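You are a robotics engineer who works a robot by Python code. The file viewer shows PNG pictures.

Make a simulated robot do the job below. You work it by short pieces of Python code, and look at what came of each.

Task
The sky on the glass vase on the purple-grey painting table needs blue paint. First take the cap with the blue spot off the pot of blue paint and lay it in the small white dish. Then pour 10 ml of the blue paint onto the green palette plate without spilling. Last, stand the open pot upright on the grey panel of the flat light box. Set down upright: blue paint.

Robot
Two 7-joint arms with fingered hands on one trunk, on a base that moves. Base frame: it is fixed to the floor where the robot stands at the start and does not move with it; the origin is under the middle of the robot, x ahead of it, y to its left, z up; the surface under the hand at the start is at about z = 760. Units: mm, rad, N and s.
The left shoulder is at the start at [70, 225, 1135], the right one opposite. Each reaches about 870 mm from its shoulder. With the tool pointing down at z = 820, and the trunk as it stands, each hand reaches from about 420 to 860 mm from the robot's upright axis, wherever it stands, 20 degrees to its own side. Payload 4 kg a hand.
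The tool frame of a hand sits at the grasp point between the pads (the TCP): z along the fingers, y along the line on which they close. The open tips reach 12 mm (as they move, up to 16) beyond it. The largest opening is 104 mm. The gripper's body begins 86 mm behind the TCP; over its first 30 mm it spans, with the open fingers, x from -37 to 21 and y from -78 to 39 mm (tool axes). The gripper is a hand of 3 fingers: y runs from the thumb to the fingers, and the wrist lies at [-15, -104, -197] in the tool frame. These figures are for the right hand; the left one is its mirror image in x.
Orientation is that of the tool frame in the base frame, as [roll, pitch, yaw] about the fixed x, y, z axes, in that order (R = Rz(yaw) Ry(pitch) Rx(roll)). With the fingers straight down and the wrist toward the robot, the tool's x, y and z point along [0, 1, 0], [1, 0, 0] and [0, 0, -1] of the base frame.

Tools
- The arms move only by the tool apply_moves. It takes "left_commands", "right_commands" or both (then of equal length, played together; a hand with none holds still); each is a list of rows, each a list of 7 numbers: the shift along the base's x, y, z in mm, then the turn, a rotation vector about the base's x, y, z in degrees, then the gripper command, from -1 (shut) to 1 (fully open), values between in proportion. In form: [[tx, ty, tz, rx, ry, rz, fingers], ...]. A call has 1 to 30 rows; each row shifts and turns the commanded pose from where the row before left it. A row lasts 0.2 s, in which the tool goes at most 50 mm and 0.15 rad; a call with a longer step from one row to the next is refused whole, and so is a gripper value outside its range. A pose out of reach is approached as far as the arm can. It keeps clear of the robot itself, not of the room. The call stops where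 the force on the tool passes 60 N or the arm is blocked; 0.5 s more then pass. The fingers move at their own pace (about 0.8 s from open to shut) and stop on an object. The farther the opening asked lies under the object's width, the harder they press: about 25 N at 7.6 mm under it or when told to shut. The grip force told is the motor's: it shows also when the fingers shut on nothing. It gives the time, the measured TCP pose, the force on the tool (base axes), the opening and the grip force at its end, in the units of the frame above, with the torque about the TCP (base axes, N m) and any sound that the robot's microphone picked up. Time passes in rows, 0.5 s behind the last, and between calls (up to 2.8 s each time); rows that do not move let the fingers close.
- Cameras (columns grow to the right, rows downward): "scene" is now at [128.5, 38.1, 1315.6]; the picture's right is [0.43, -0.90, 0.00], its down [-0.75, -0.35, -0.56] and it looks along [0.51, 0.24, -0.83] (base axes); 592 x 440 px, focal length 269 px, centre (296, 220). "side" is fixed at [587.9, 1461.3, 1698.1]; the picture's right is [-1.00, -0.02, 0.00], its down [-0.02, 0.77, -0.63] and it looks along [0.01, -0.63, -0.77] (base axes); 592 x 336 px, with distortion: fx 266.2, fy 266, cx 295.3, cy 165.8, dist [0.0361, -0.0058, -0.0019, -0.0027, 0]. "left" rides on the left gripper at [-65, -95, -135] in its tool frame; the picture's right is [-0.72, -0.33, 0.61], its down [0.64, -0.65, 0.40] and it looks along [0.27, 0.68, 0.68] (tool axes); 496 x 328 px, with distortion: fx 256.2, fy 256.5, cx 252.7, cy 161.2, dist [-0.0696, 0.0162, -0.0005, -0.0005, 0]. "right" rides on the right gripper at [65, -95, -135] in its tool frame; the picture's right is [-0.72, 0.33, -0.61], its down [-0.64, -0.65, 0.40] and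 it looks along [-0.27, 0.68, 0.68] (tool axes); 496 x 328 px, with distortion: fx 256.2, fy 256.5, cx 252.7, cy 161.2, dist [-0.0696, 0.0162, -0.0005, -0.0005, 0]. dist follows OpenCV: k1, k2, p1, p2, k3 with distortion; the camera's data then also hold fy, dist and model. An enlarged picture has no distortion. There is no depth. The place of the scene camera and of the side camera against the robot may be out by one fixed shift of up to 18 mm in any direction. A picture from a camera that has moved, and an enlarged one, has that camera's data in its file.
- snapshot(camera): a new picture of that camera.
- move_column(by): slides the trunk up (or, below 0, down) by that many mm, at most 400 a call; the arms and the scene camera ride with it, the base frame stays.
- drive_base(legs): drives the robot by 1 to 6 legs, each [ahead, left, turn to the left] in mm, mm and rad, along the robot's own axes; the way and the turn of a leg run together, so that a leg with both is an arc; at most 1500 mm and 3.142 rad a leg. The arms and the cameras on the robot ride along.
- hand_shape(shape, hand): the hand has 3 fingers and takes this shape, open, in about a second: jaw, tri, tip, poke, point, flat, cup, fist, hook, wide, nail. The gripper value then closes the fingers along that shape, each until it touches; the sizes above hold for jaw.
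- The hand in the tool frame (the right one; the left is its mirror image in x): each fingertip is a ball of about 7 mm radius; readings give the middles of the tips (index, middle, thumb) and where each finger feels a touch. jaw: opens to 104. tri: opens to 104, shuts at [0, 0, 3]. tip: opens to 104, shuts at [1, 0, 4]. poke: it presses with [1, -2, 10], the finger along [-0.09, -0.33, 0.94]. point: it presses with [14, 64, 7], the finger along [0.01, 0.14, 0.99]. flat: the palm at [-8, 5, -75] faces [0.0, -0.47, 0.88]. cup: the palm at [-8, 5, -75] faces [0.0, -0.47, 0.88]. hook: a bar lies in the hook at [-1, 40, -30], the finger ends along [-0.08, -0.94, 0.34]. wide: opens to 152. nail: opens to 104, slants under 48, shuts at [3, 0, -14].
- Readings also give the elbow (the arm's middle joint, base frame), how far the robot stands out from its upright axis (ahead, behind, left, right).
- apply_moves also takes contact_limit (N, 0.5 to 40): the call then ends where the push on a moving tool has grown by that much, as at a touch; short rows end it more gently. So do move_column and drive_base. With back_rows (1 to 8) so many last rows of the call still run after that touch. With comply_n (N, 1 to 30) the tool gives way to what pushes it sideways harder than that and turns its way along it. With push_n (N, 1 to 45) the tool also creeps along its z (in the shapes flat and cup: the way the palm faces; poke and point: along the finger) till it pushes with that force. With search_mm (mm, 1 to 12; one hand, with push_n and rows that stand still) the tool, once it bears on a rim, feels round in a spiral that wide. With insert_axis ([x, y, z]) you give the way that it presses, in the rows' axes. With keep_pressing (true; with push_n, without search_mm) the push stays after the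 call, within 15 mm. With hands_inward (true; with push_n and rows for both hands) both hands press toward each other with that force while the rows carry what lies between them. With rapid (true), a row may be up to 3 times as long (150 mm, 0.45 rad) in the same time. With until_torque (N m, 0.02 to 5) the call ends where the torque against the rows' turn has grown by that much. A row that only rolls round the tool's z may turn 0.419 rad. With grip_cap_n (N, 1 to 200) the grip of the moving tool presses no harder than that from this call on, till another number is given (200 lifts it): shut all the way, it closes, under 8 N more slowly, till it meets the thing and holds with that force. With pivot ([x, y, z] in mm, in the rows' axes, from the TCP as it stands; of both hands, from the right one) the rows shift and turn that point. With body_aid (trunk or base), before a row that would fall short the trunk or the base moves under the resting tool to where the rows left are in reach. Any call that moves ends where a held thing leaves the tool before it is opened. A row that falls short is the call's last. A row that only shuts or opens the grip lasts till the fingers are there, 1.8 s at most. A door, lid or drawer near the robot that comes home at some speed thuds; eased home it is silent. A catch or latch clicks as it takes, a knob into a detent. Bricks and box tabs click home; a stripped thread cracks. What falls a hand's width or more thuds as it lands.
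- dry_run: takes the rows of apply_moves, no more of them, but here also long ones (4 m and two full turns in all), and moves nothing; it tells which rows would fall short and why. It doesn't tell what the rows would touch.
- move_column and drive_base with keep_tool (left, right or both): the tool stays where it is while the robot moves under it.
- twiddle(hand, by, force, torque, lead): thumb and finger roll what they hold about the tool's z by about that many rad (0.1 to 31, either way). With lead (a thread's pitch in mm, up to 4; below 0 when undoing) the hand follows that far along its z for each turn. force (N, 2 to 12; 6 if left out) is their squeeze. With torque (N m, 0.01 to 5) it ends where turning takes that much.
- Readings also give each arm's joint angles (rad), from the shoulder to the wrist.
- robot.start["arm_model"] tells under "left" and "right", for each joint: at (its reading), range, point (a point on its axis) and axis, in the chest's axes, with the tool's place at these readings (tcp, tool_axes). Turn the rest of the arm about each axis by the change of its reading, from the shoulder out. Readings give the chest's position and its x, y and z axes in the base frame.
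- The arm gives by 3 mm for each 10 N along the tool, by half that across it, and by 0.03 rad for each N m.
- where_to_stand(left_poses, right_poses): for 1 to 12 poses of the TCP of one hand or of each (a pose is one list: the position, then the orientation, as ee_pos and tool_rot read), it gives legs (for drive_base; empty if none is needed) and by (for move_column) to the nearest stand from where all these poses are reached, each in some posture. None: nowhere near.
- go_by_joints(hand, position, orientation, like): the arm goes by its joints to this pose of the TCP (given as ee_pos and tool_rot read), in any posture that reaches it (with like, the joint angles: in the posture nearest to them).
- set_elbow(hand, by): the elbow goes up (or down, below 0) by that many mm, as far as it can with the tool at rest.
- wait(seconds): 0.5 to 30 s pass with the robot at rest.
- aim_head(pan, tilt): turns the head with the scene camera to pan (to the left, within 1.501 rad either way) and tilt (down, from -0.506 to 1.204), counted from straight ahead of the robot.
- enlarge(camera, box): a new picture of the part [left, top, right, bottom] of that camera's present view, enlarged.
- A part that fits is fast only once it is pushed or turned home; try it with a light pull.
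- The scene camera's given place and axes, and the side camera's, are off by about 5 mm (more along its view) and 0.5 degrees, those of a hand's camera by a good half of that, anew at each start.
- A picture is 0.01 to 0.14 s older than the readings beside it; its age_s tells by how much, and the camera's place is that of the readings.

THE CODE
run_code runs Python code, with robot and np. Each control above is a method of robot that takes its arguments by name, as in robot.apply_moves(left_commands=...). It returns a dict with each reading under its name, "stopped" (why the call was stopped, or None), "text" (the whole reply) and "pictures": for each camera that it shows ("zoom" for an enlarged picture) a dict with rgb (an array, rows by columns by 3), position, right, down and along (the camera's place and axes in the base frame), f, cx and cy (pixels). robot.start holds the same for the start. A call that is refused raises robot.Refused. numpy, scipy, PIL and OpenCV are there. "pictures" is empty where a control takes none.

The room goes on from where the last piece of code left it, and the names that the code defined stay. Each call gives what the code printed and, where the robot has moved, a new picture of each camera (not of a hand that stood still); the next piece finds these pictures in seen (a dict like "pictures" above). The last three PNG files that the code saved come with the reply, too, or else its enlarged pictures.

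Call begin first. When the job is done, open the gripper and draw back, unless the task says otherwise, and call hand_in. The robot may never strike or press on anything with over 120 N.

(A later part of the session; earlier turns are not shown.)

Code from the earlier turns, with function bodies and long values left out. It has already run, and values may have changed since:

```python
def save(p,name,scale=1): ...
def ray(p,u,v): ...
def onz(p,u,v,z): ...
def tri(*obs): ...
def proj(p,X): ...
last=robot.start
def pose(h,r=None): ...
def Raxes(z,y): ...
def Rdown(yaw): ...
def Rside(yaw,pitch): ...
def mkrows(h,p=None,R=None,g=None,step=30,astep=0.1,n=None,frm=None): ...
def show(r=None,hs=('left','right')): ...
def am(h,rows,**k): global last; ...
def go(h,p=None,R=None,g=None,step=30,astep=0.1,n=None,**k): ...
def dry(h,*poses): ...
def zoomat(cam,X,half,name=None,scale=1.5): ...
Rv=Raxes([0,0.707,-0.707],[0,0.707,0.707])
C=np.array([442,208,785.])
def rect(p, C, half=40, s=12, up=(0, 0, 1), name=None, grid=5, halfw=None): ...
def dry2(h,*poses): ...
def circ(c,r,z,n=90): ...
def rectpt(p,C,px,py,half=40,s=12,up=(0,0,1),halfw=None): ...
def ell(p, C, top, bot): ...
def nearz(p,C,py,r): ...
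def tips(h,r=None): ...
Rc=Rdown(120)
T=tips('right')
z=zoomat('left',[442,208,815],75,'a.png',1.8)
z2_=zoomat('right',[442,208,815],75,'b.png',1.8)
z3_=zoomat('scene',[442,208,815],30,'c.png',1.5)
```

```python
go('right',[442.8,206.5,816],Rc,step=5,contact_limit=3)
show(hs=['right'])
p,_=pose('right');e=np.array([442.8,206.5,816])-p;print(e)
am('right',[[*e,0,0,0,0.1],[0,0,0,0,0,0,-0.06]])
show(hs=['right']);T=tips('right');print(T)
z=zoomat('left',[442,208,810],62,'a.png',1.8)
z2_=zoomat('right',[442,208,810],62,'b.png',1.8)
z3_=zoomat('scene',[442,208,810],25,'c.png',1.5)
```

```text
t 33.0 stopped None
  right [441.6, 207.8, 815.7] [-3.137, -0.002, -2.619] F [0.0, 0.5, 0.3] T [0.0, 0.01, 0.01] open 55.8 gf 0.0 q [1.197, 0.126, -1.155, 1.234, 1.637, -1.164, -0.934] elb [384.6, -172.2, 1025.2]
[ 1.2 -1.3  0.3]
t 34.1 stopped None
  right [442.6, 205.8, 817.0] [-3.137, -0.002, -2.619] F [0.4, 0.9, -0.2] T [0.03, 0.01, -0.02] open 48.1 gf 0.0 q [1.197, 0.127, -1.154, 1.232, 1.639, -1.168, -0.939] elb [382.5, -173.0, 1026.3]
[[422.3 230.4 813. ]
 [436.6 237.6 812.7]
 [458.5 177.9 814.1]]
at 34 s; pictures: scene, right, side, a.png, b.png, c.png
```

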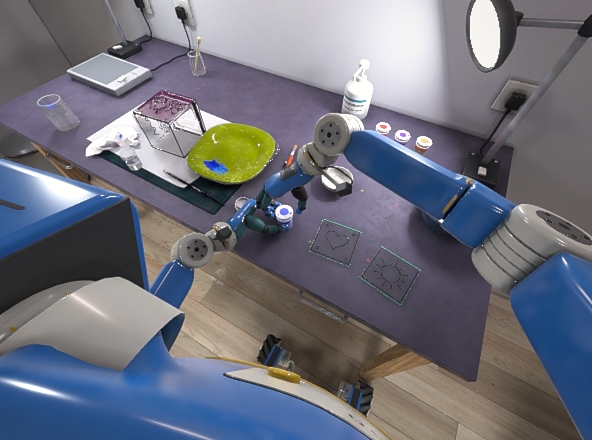

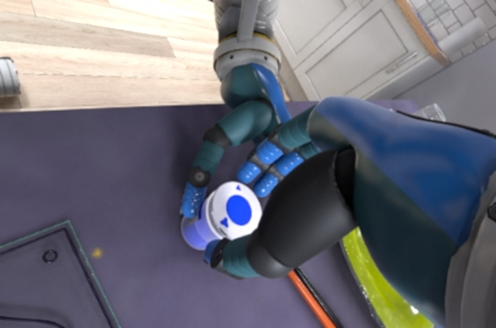

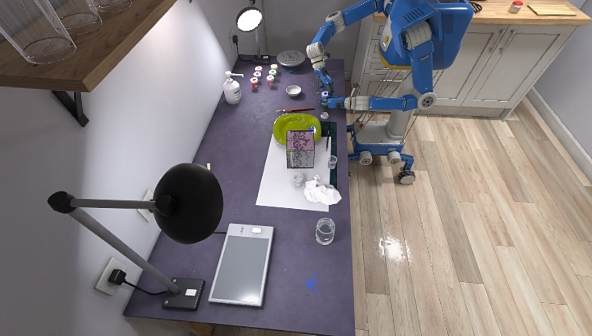

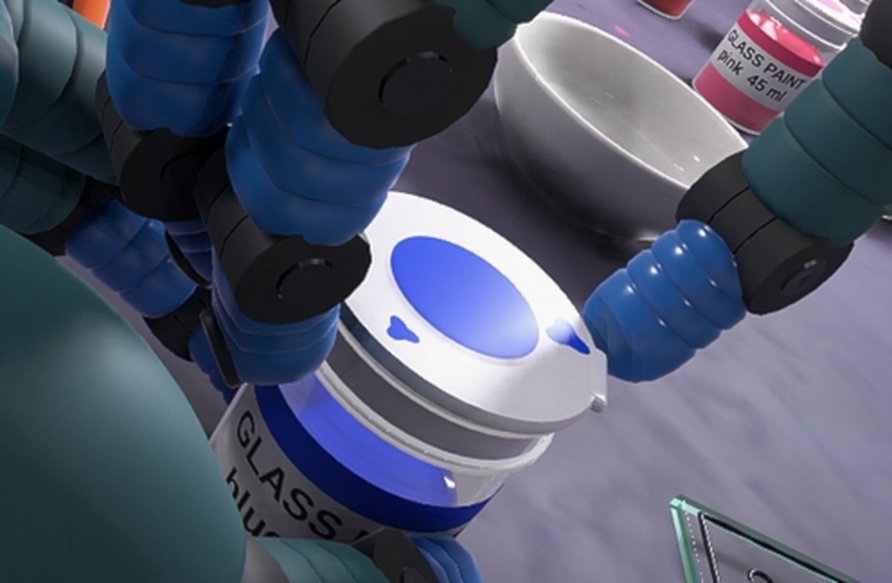

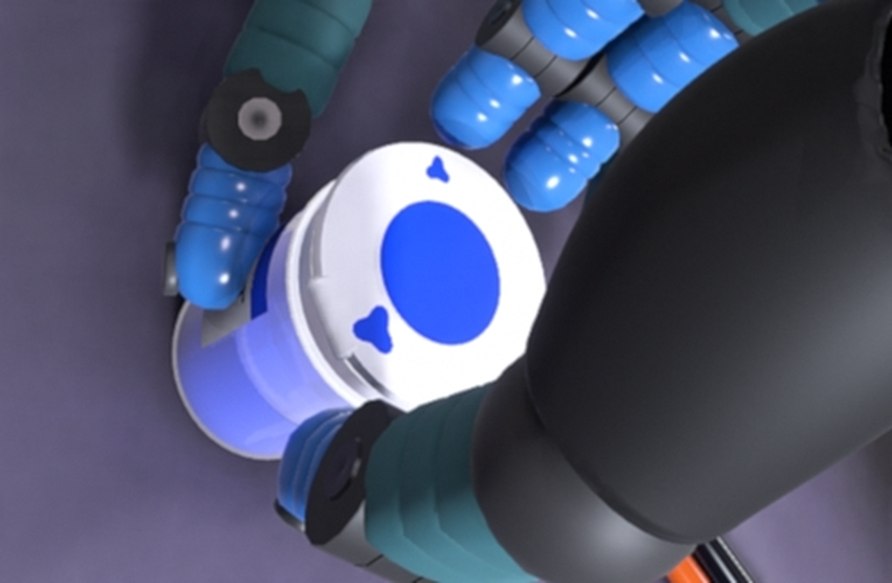

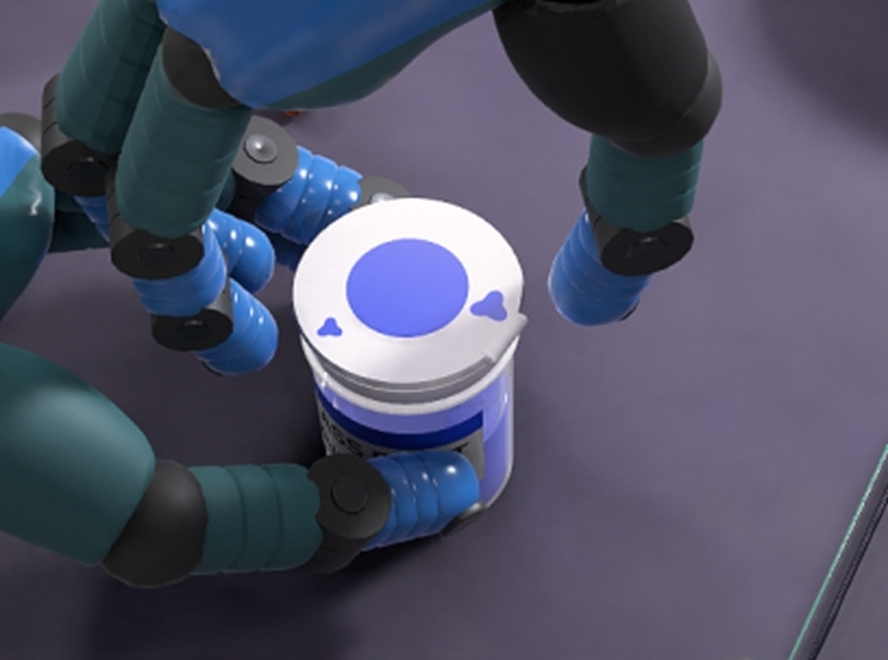

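```python
cap=tri((z,465/1.8,297/1.8),(z2_,441/1.8,272/1.8))[0]
print(cap,tri((z,280/1.8,330/1.8),(z2_,470/1.8,112/1.8))[0]-cap,tri((z,632/1.8,333/1.8),(z2_,328/1.8,468/1.8))[0]-cap)
cap=tri((z,465/1.8,297/1.8),(z3_,407/1.5,288/1.5))[0]
print(cap,tri((z,280/1.8,330/1.8),(z3_,238/1.5,335/1.5))[0]-cap,tri((z,632/1.8,333/1.8),(z3_,596/1.5,281/1.5))[0]-cap)
def brief(r=None):
    r=r or last
    for h in ('left','right'):
        print(h,r[h+'_ee_pos'],'F',r.get(h+'_mean force',r[h+'_contact_force']),'T',r[h+'_ft_torque'],'open',r[h+'_opening'],'gf',r[h+'_gripper_force'],'touch',r.get(h+'_touch'))
    ex=[l for l in r['text'].split('\n') if not l.startswith(('left_','right_','t:','trunk','robot x','stands','chest','head','left joints','right joints'))]
    if ex or r['stopped']: print('  >>',r['stopped'],ex)
am('right',[[0,0,-0.8,0,0,0,-0.06]]+[[0,0,0,0,0,0,-1]]*4,grip_cap_n=5)
brief();print(last['right_fingertips'])
z=zoomat('left',[442,208,810],62,'a.png',1.8)
z2_=zoomat('right',[442,208,810],62,'b.png',1.8)
z3_=zoomat('scene',[442,208,810],25,'c.png',1.5)
```

```text
[439.5 205.8 812.2] [-20.8  22.7  -2.6] [ 15.4 -29.5  -1.9]
[437.2 210.5 817.9] [-20.7  22.2  -1.8] [ 16.1 -28.5  -1.8]
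left [443.2, 207.0, 784.8] F [0.55, -0.84, 1.5] T [0.01, 0.02, 0.02] open 28.0 gf 24.7 touch [[-5.2, 17.5, 2.1], [10.8, 17.2, 4.3], [1.3, -17.8, 1.0]]
right [443.5, 206.0, 815.2] F [-0.15, 0.53, 0.19] T [0.02, 0.02, 0.0] open 35.7 gf 4.5 touch [[5.3, 19.6, 3.4], [-9.7, 19.2, 3.2], [-0.6, -20.6, 2.9]]
[[6.3, 23.7, 3.7], [-11.0, 24.2, 4.4], [0.4, -26.7, 2.8]]
at 36 s; pictures: scene, right, side, a.png, b.png, c.png
```

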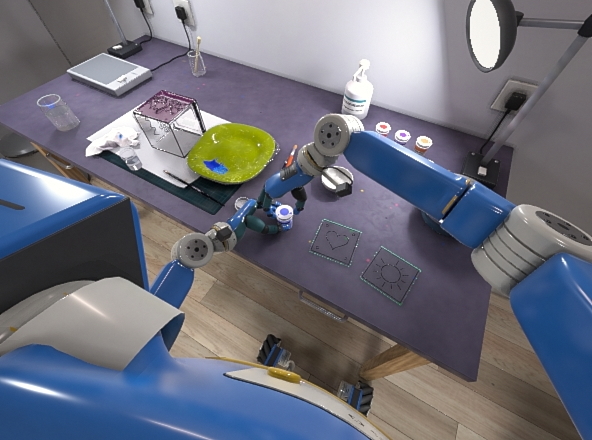

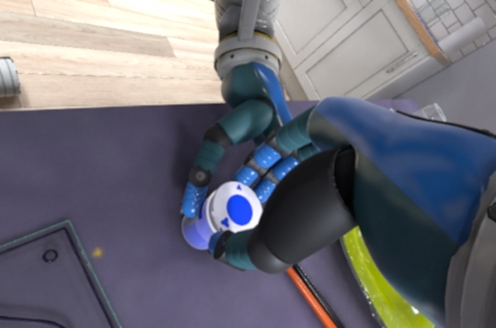

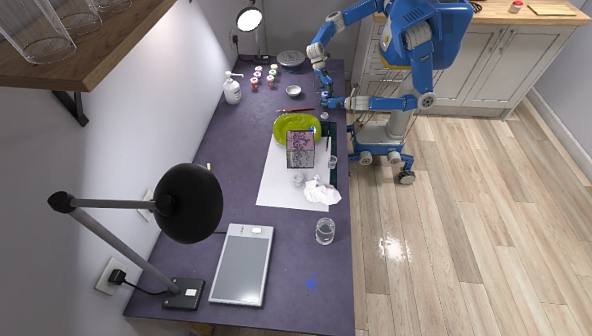

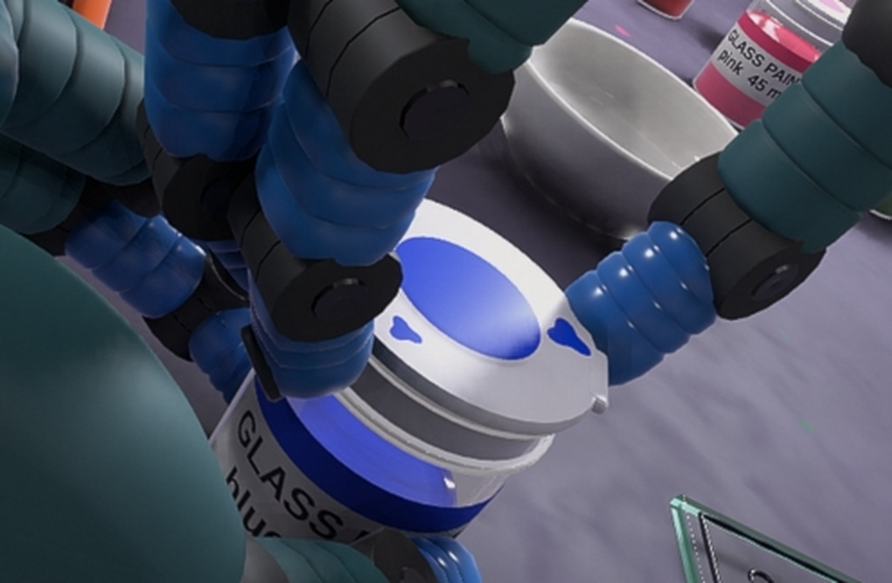

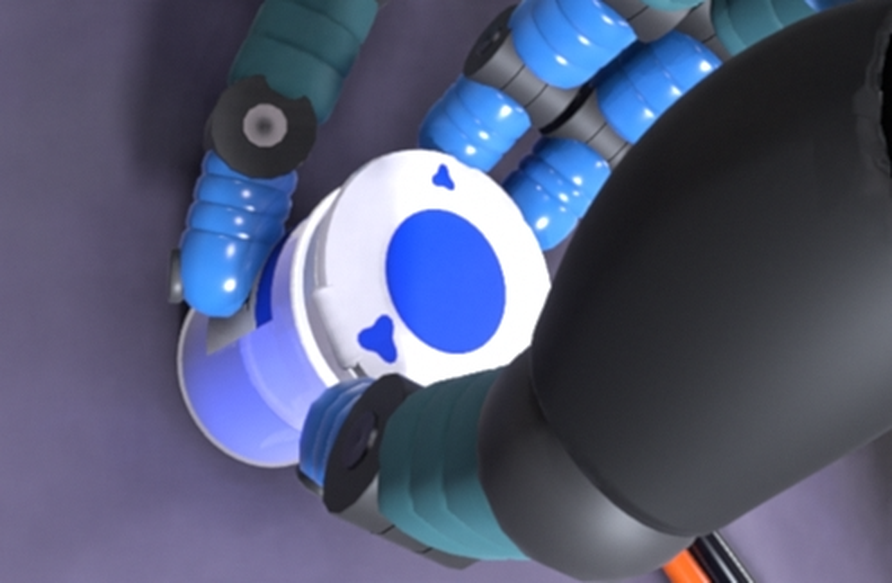

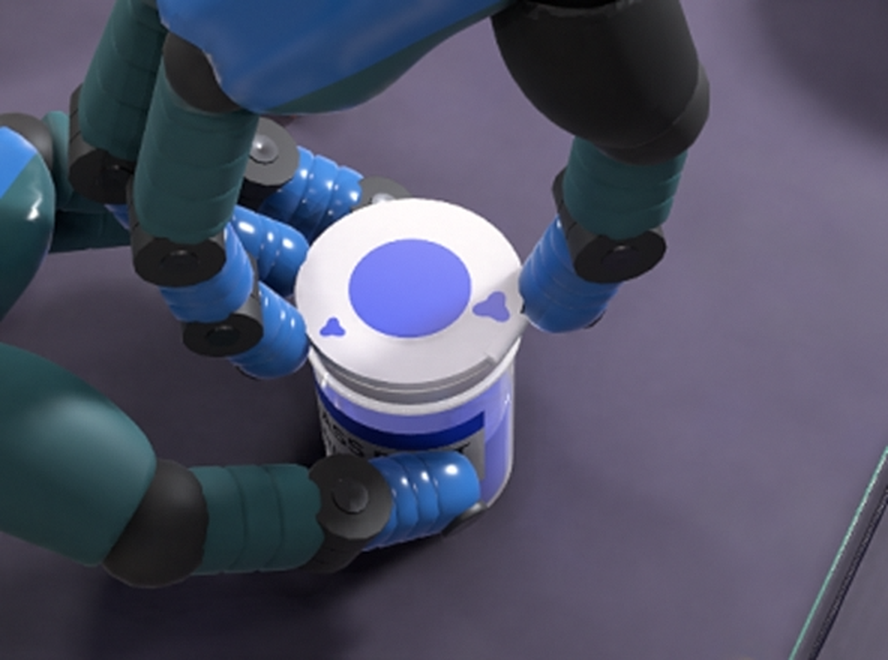

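```python
am('right',[[0,0,0,0,0,0,-1]]*3,grip_cap_n=20)
brief()
for i in range(4):
    am('right',[[-0.015,0.025,0.75,0,0,0,-1]]*2+[[0,0,0,0,0,0,-1]]*2)
    brief()
    if last['stopped'] or abs(last['right_mean force'][2])>14: break
z=zoomat('left',[442,208,810],62,'a.png',1.8)
z2_=zoomat('right',[442,208,810],62,'b.png',1.8)
z3_=zoomat('scene',[442,208,810],25,'c.png',1.5)
```

```text
left [443.3, 207.3, 784.8] F [0.56, -0.62, 1.52] T [0.07, 0.05, 0.02] open 28.2 gf 25.3 touch [[-4.7, 17.4, 2.6], [11.3, 17.5, 3.9], [0.4, -18.5, 1.0]]
right [443.4, 205.8, 814.9] F [-0.46, 0.0, -0.04] T [-0.02, -0.05, -0.01] open 30.7 gf 20.5 touch [[4.8, 18.5, 4.6], [-9.8, 18.3, 3.6], [-0.6, -19.1, 3.3]]
  >> None ['heard: pop']
left [443.4, 206.7, 785.4] F [1.48, -0.22, 3.0] T [0.11, -0.02, 0.05] open 28.1 gf 24.8 touch [[-5.1, 16.7, 2.0], [11.6, 16.8, 4.0], [-0.3, -18.3, 1.0]]
right [442.8, 205.4, 818.8] F [-0.42, -0.09, 2.59] T [-0.18, -0.06, -0.06] open 24.8 gf 20.1 touch [[6.0, 16.3, 4.3], [-8.7, 14.7, 4.5], [-4.0, -21.5, 9.4]]
left [443.4, 206.6, 785.4] F [1.31, -1.21, 2.87] T [0.11, 0.02, 0.06] open 28.1 gf 25.5 touch [[-4.3, 17.4, 2.0], [11.3, 17.2, 3.9], [0.6, -18.1, 0.5]]
right [442.9, 205.4, 818.9] F [-0.65, 1.23, 1.18] T [-0.1, -0.04, -0.05] open 24.0 gf 20.1 touch [[6.1, 15.9, 3.5], [-8.9, 14.8, 5.4], [-2.9, -22.3, 10.4]]
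left [443.5, 206.6, 785.1] F [1.67, -2.12, 3.05] T [0.1, 0.04, 0.03] open 28.2 gf 24.9 touch [[-6.1, 16.2, 2.0], [10.7, 17.2, 4.0], [-0.3, -18.3, 0.4]]
right [443.0, 205.1, 819.0] F [-0.61, 1.3, -0.82] T [-0.08, 0.0, -0.06] open 24.0 gf 20.0 touch [[6.0, 16.1, 4.6], [-9.5, 15.0, 5.7], [-2.8, -22.1, 9.9]]
left [444.7, 204.9, 783.7] F [1.21, -1.77, 4.53] T [0.1, 0.03, 0.06] open 28.2 gf 24.9 touch [[-6.2, 17.1, 2.2], [11.3, 17.3, 4.1], [-0.9, -17.6, 0.9]]
right [443.2, 205.9, 819.9] F [-0.81, 1.4, -4.42] T [-0.05, -0.02, -0.07] open 23.3 gf 20.3 touch [[5.2, 16.1, 3.1], [-8.4, 14.5, 4.7], [-2.5, -22.4, 9.6]]
at 41 s; pictures: scene, right, side, a.png, b.png, c.png
```

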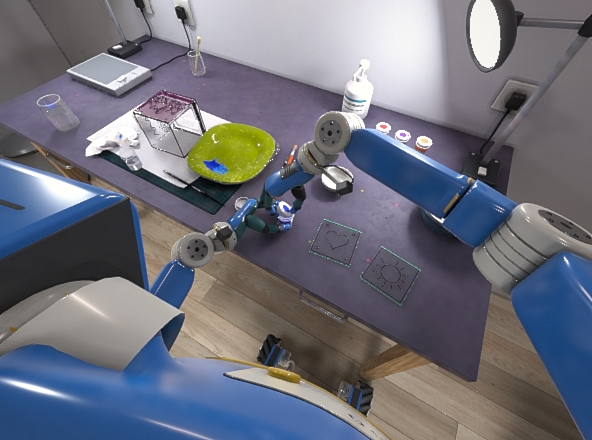

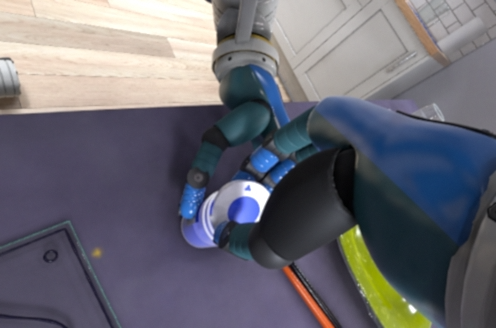

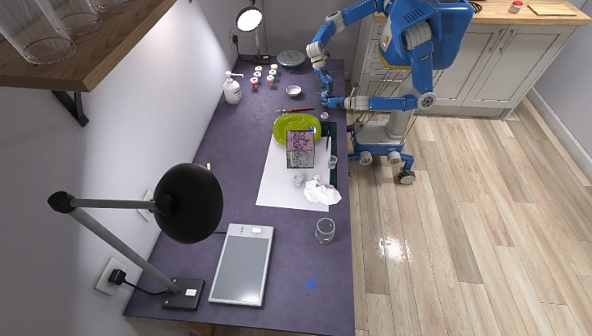

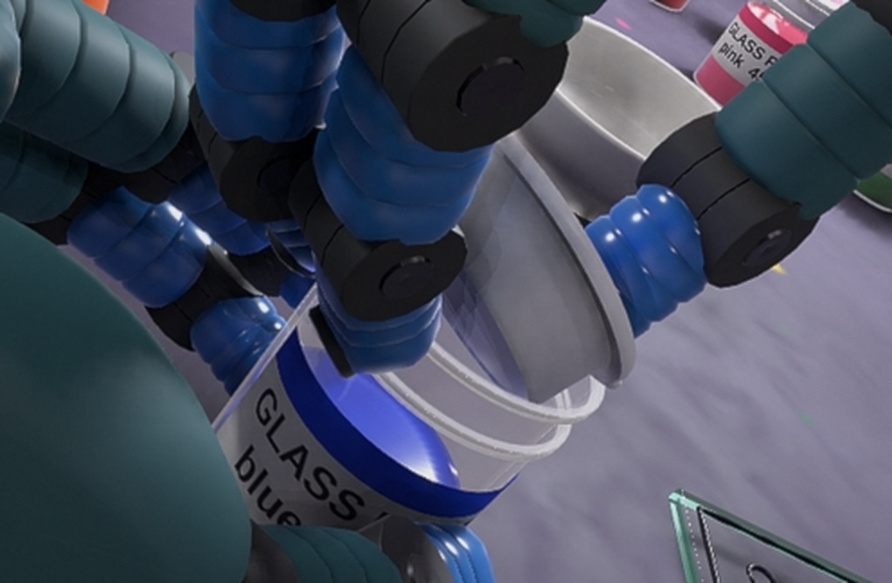

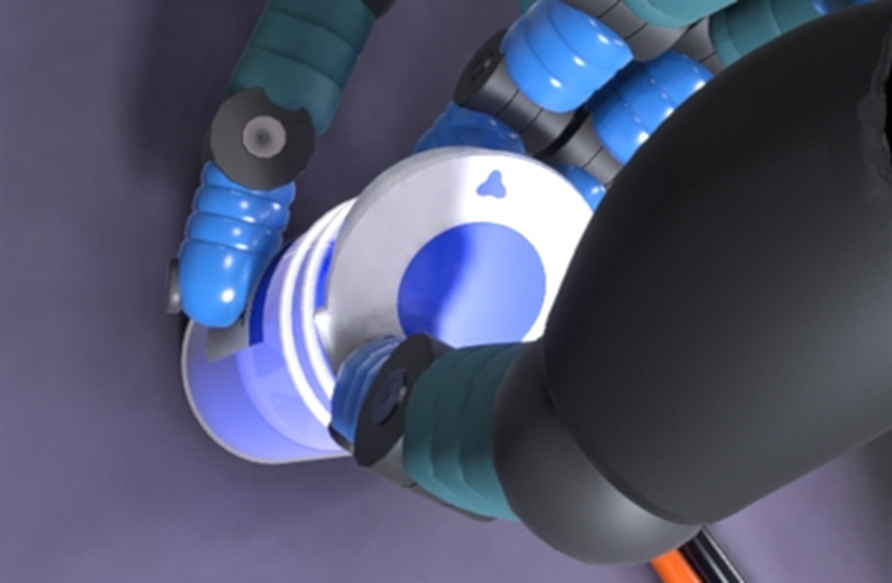

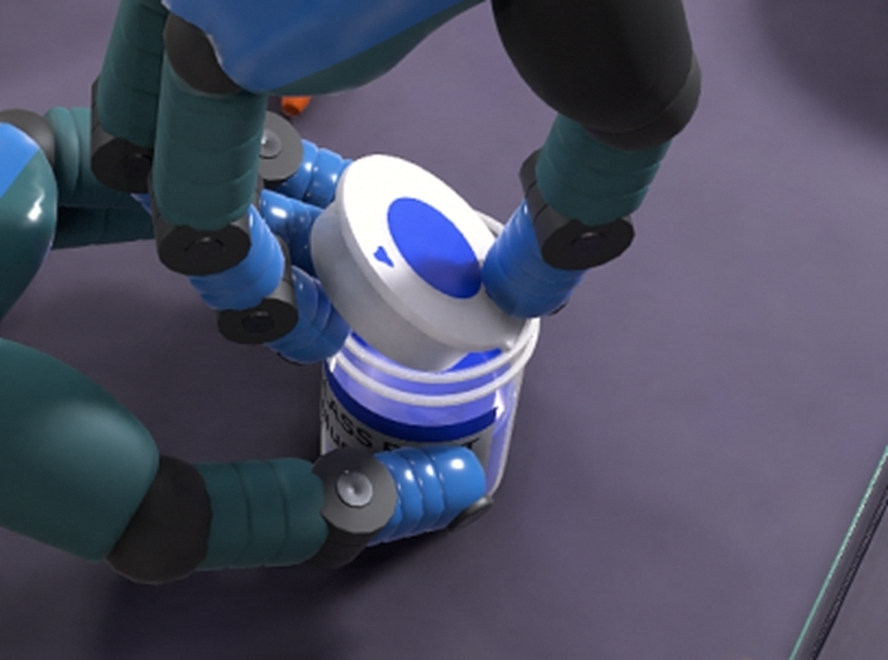

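```python
print(last['right_fingertips'],last['right_touch'])
pR,RR=pose('right')
# scene camera shift so that it agrees with the right camera (from the earlier cap sighting)
sc=dict(z3_); 
o,d=ray(z3_,407/1.5,288/1.5)
X0=np.array([440.5,205.8,813.0]); e=(X0-o)-d*((X0-o)@d); sc['position']=np.array(z3_['position'])+e; print('shift',e)
for nm,a,b in [('spot',(471,298),(435,248)),('mark',(492,185),(383,255)),('tab',(322,316),(512,345))]:
    X,res=tri((z2_,a[0]/1.8,a[1]/1.8),(sc,b[0]/1.5,b[1]/1.5));print(nm,X,res,'tool',RR.inv().apply(X-pR))
zz=zoomat('side',[442,208,810],14,'a.png',1.8)
zz=zoomat('scene',[438,202,820],14,'b.png',1.8)
zz=zoomat('left',[440,206,815],40,'c.png',1.8)
```

```text
[[6.5, 18.9, 3.5], [-11.2, 18.6, 4.6], [0.6, -18.7, 1.9]] [[5.2, 16.1, 3.1], [-8.4, 14.5, 4.7], [-2.5, -22.4, 9.6]]
shift [-1.9 -9.2 -4.5]
spot [444.7 202.  821.4] [0.3, 0.3] tool [ 0.6 -4.1 -1.4]
mark [431.9 205.1 833. ] [0.4, 0.4] tool [ 10.2   4.9 -13.1]
tab [437.  183.6 813.3] [0.2, 0.2] tool [ 16.5 -16.2   6.7]
at 41 s; pictures: a.png, b.png, c.png
```

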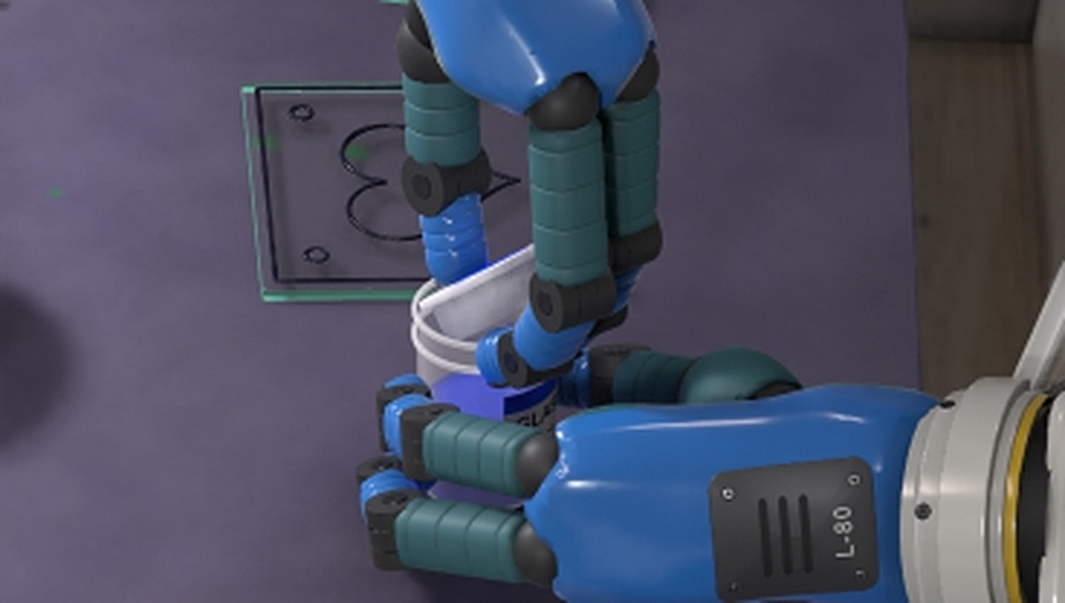

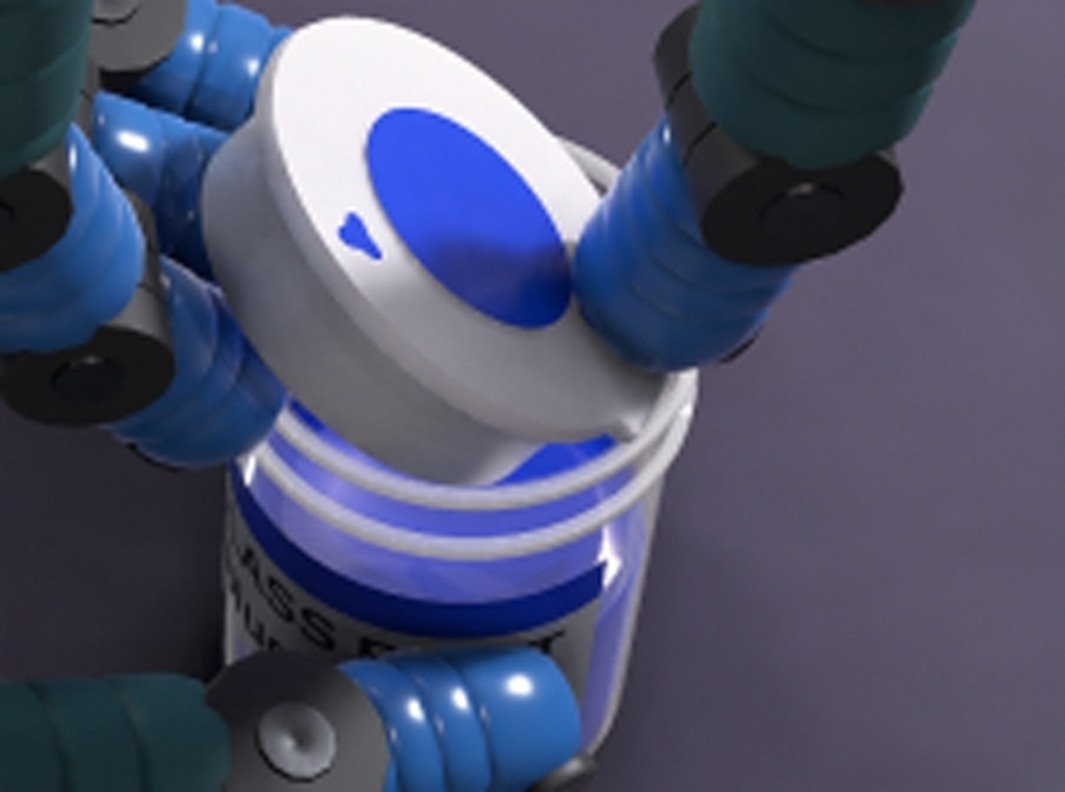

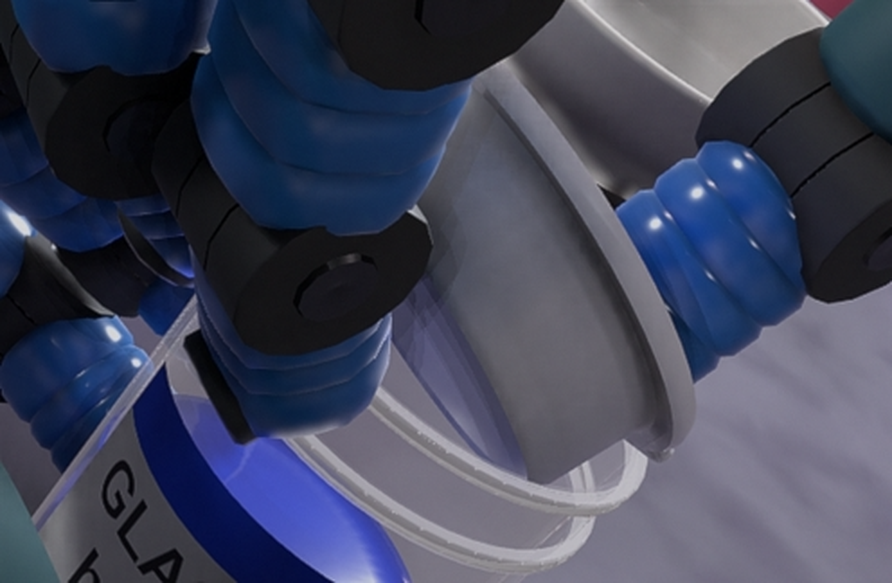

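```python
def gv(w): return float(2*w/104-1)
am('right',[[0,0,-0.7,0,0,0,-1]]*2+[[0,0,0,0,0,0,-1]]*2,grip_cap_n=8);brief()
for w in (27,31,35):
    am('right',[[0,0,0,0,0,0,gv(w)]]*3);brief()
z=zoomat('left',[442,208,810],62,'a.png',1.8)
z2_=zoomat('right',[442,208,810],62,'b.png',1.8)
z3_=zoomat('scene',[438,202,815],20,'c.png',1.5)
```

```text
left [444.6, 207.5, 783.9] F [1.13, -0.89, 2.57] T [0.04, 0.05, 0.01] open 28.2 gf 25.4 touch [[-6.7, 16.5, 1.9], [10.9, 16.8, 4.1], [-0.6, -17.8, 1.3]]
right [443.8, 205.2, 819.6] F [-1.25, 0.97, -3.29] T [-0.06, -0.02, -0.01] open 24.2 gf 8.3 touch [[5.7, 15.9, 4.3], [-8.7, 14.6, 5.5], [-2.9, -21.2, 10.3]]
left [443.9, 207.3, 783.6] F [0.91, -0.7, 1.45] T [0.04, 0.02, 0.01] open 28.1 gf 25.2 touch [[-6.4, 17.1, 1.5], [11.2, 16.9, 4.6], [0.2, -17.9, 1.2]]
right [443.8, 206.3, 821.2] F [-1.1, 1.21, -1.06] T [0.0, 0.05, 0.04] open 27.4 gf 0.1 touch [[5.5, 18.3, 8.7], [-10.0, 16.2, 9.4], None]
left [443.9, 207.6, 783.8] F [0.31, -0.64, 0.21] T [-0.01, 0.04, -0.04] open 28.1 gf 25.3 touch [[-5.6, 16.5, 1.9], [10.5, 17.2, 4.3], [-0.3, -17.2, 0.9]]
right [443.8, 206.3, 821.3] F [-0.62, 0.53, 0.54] T [0.02, 0.01, 0.0] open 32.6 gf 0.1 touch [[4.0, 20.2, 8.5], [-8.9, 17.5, 7.5], None]
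left [443.8, 207.8, 784.0] F [0.14, -0.21, 0.33] T [0.0, 0.0, 0.01] open 28.1 gf 24.6 touch [[-6.0, 16.0, 1.9], [10.9, 16.5, 4.6], [-0.2, -17.9, 1.3]]
right [443.9, 206.3, 821.2] F [-0.15, -0.05, 0.28] T [0.03, -0.01, 0.02] open 35.6 gf 0.1 touch None
at 45 s; pictures: scene, right, side, a.png, b.png, c.png
```

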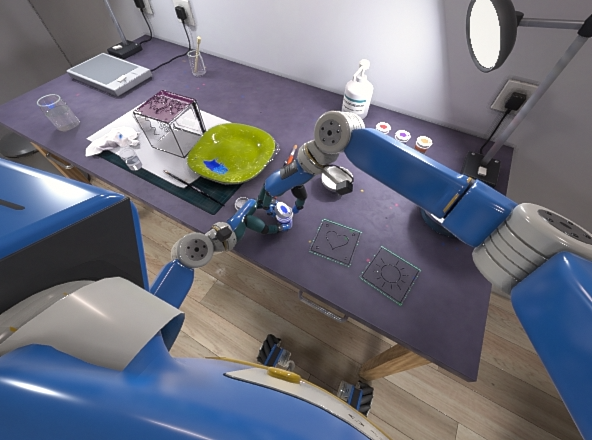

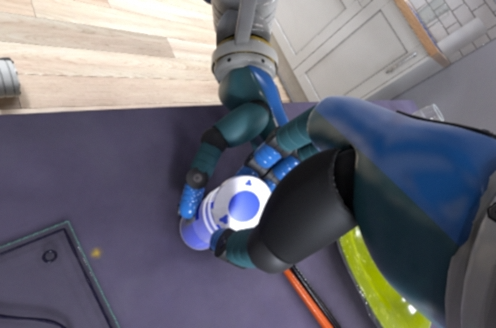

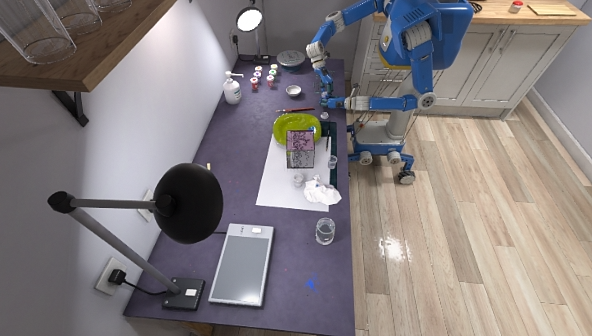

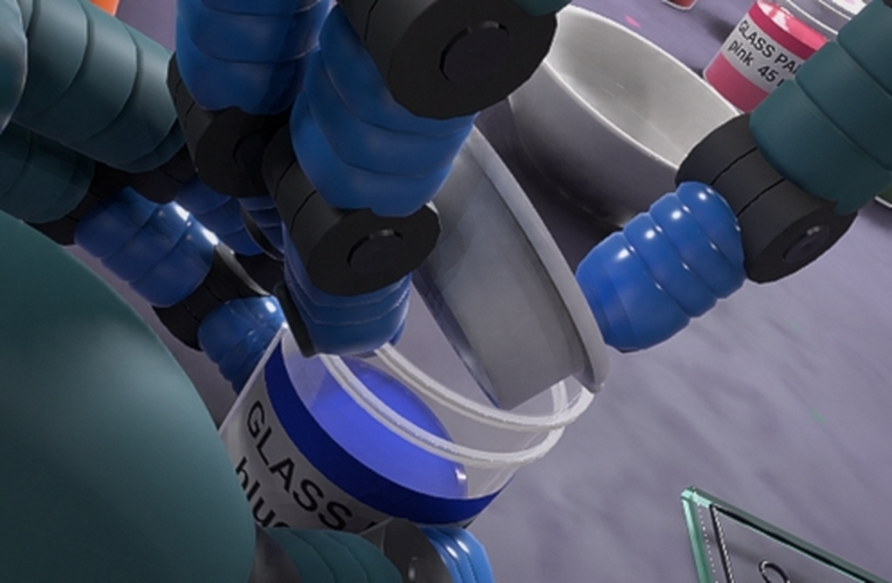

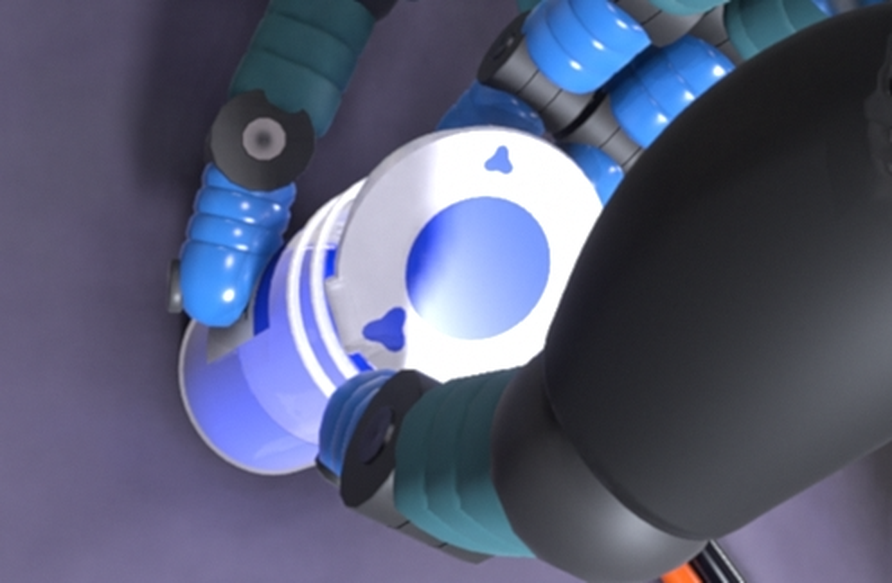

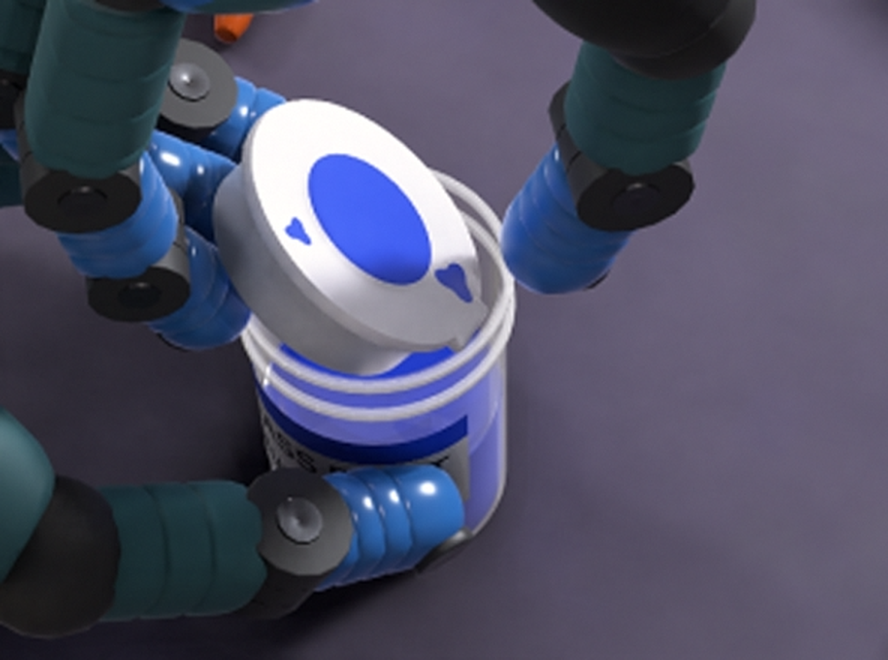

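```python
for w in (40,45):
    am('right',[[0,0,-0.8,0,0,0,gv(w)]]*2+[[0,0,0,0,0,0,gv(w)]]);brief()
z=zoomat('left',[442,208,810],62,'a.png',1.8)
z2_=zoomat('right',[442,208,810],62,'b.png',1.8)
z3_=zoomat('scene',[438,202,815],20,'c.png',1.5)
```

```text
left [443.8, 207.8, 784.0] F [0.3, 0.1, 0.7] T [0.02, -0.01, 0.02] open 28.1 gf 24.8 touch [[-6.3, 15.7, 2.7], [11.7, 16.6, 3.9], [0.6, -18.6, 0.8]]
right [443.6, 205.7, 818.7] F [0.1, -0.8, 0.1] T [-0.02, -0.01, -0.01] open 40.0 gf 0.1 touch None
left [443.8, 207.8, 784.0] F [-0.6, 0.6, 1.0] T [0.01, -0.02, 0.02] open 28.1 gf 25.4 touch [[-5.9, 17.1, 2.2], [10.4, 17.0, 4.2], [0.0, -18.1, 0.3]]
right [444.2, 206.4, 816.9] F [-0.3, 0.1, 0.4] T [0.01, 0.02, -0.02] open 43.9 gf 0.1 touch None
at 47 s; pictures: scene, right, side, a.png, b.png, c.png
```

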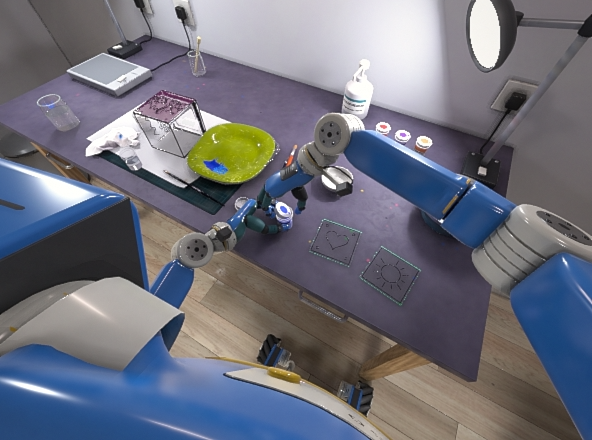

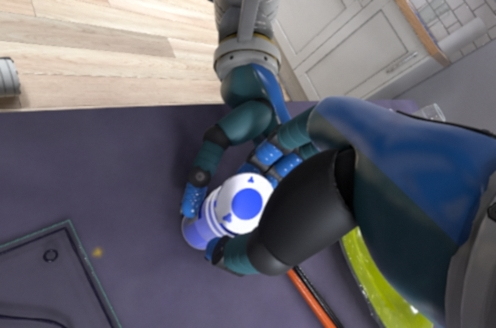

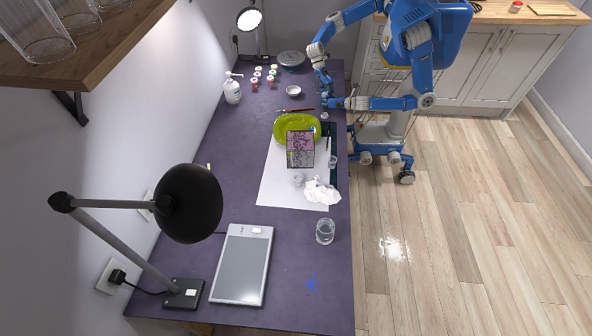

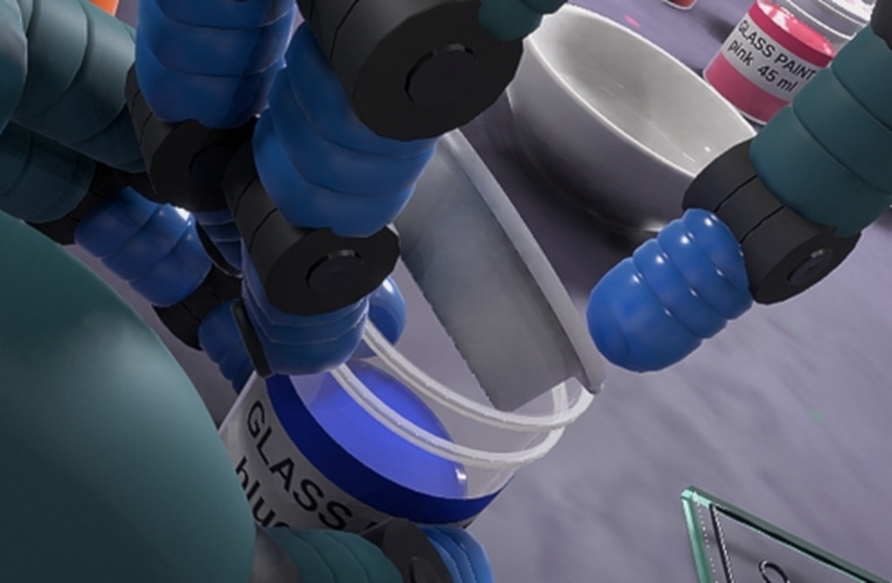

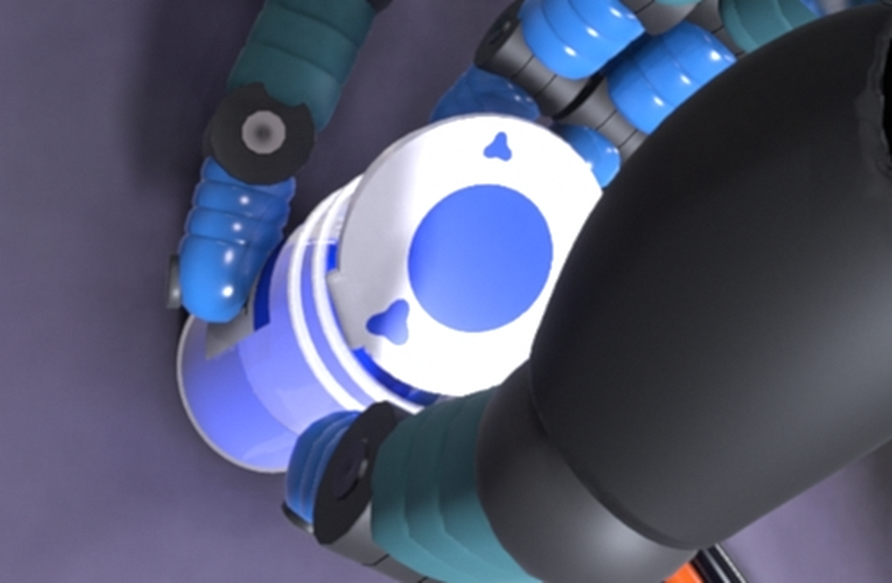

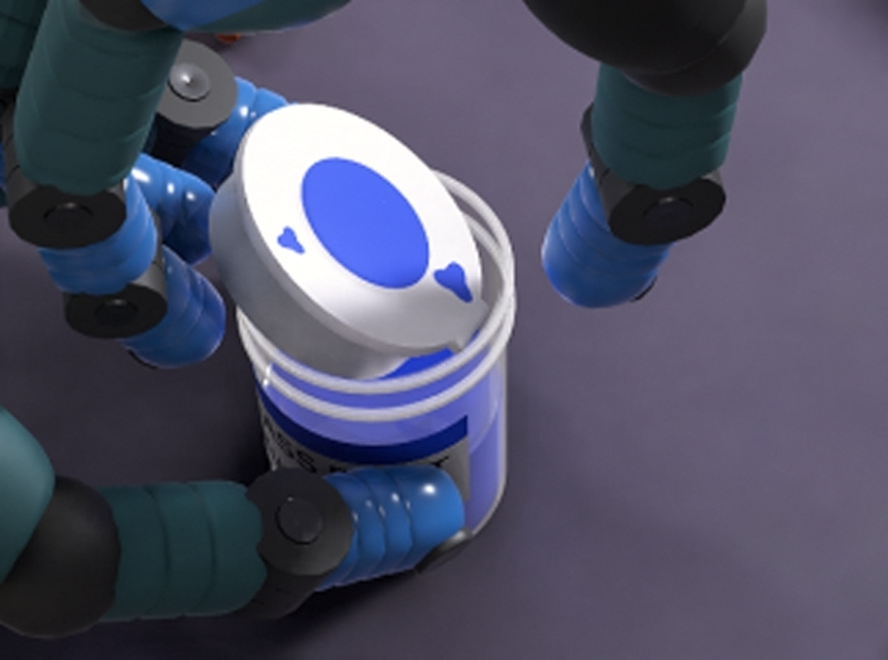

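```python
for w in (52,62,72):
    am('right',[[0,0,0,0,0,0,gv(w)]]*2)
brief()
z=zoomat('left',[440,206,820],50,'a.png',1.8)
z2_=zoomat('right',[440,206,820],50,'b.png',1.8)
go('right',[443,200,880],Rc,step=10)
brief()
z3_=zoomat('scene',[438,202,815],20,'c.png',1.5)
z4_=zoomat('right',[440,206,820],40)
```

```text
left [444.9, 208.4, 784.3] F [0.38, 0.21, 1.22] T [0.06, -0.03, -0.01] open 27.1 gf 24.9 touch [[-5.4, 16.9, 1.8], [10.0, 17.4, 4.1], [-0.9, -17.6, 1.8]]
right [444.2, 206.5, 816.9] F [-0.01, 0.15, -0.13] T [0.02, -0.02, 0.0] open 72.0 gf 0.0 touch None
left [444.7, 208.3, 784.2] F [-0.2, 0.0, 0.9] T [0.05, 0.0, 0.02] open 27.5 gf 25.0 touch [[-5.4, 17.4, 2.3], [9.9, 17.1, 4.9], [-1.4, -18.0, 1.8]]
right [442.2, 199.1, 879.7] F [0.4, 0.3, 0.4] T [-0.02, 0.02, 0.0] open 72.0 gf 0.0 touch None
at 51 s; pictures: scene, right, side, a.png, b.png, c.png
```

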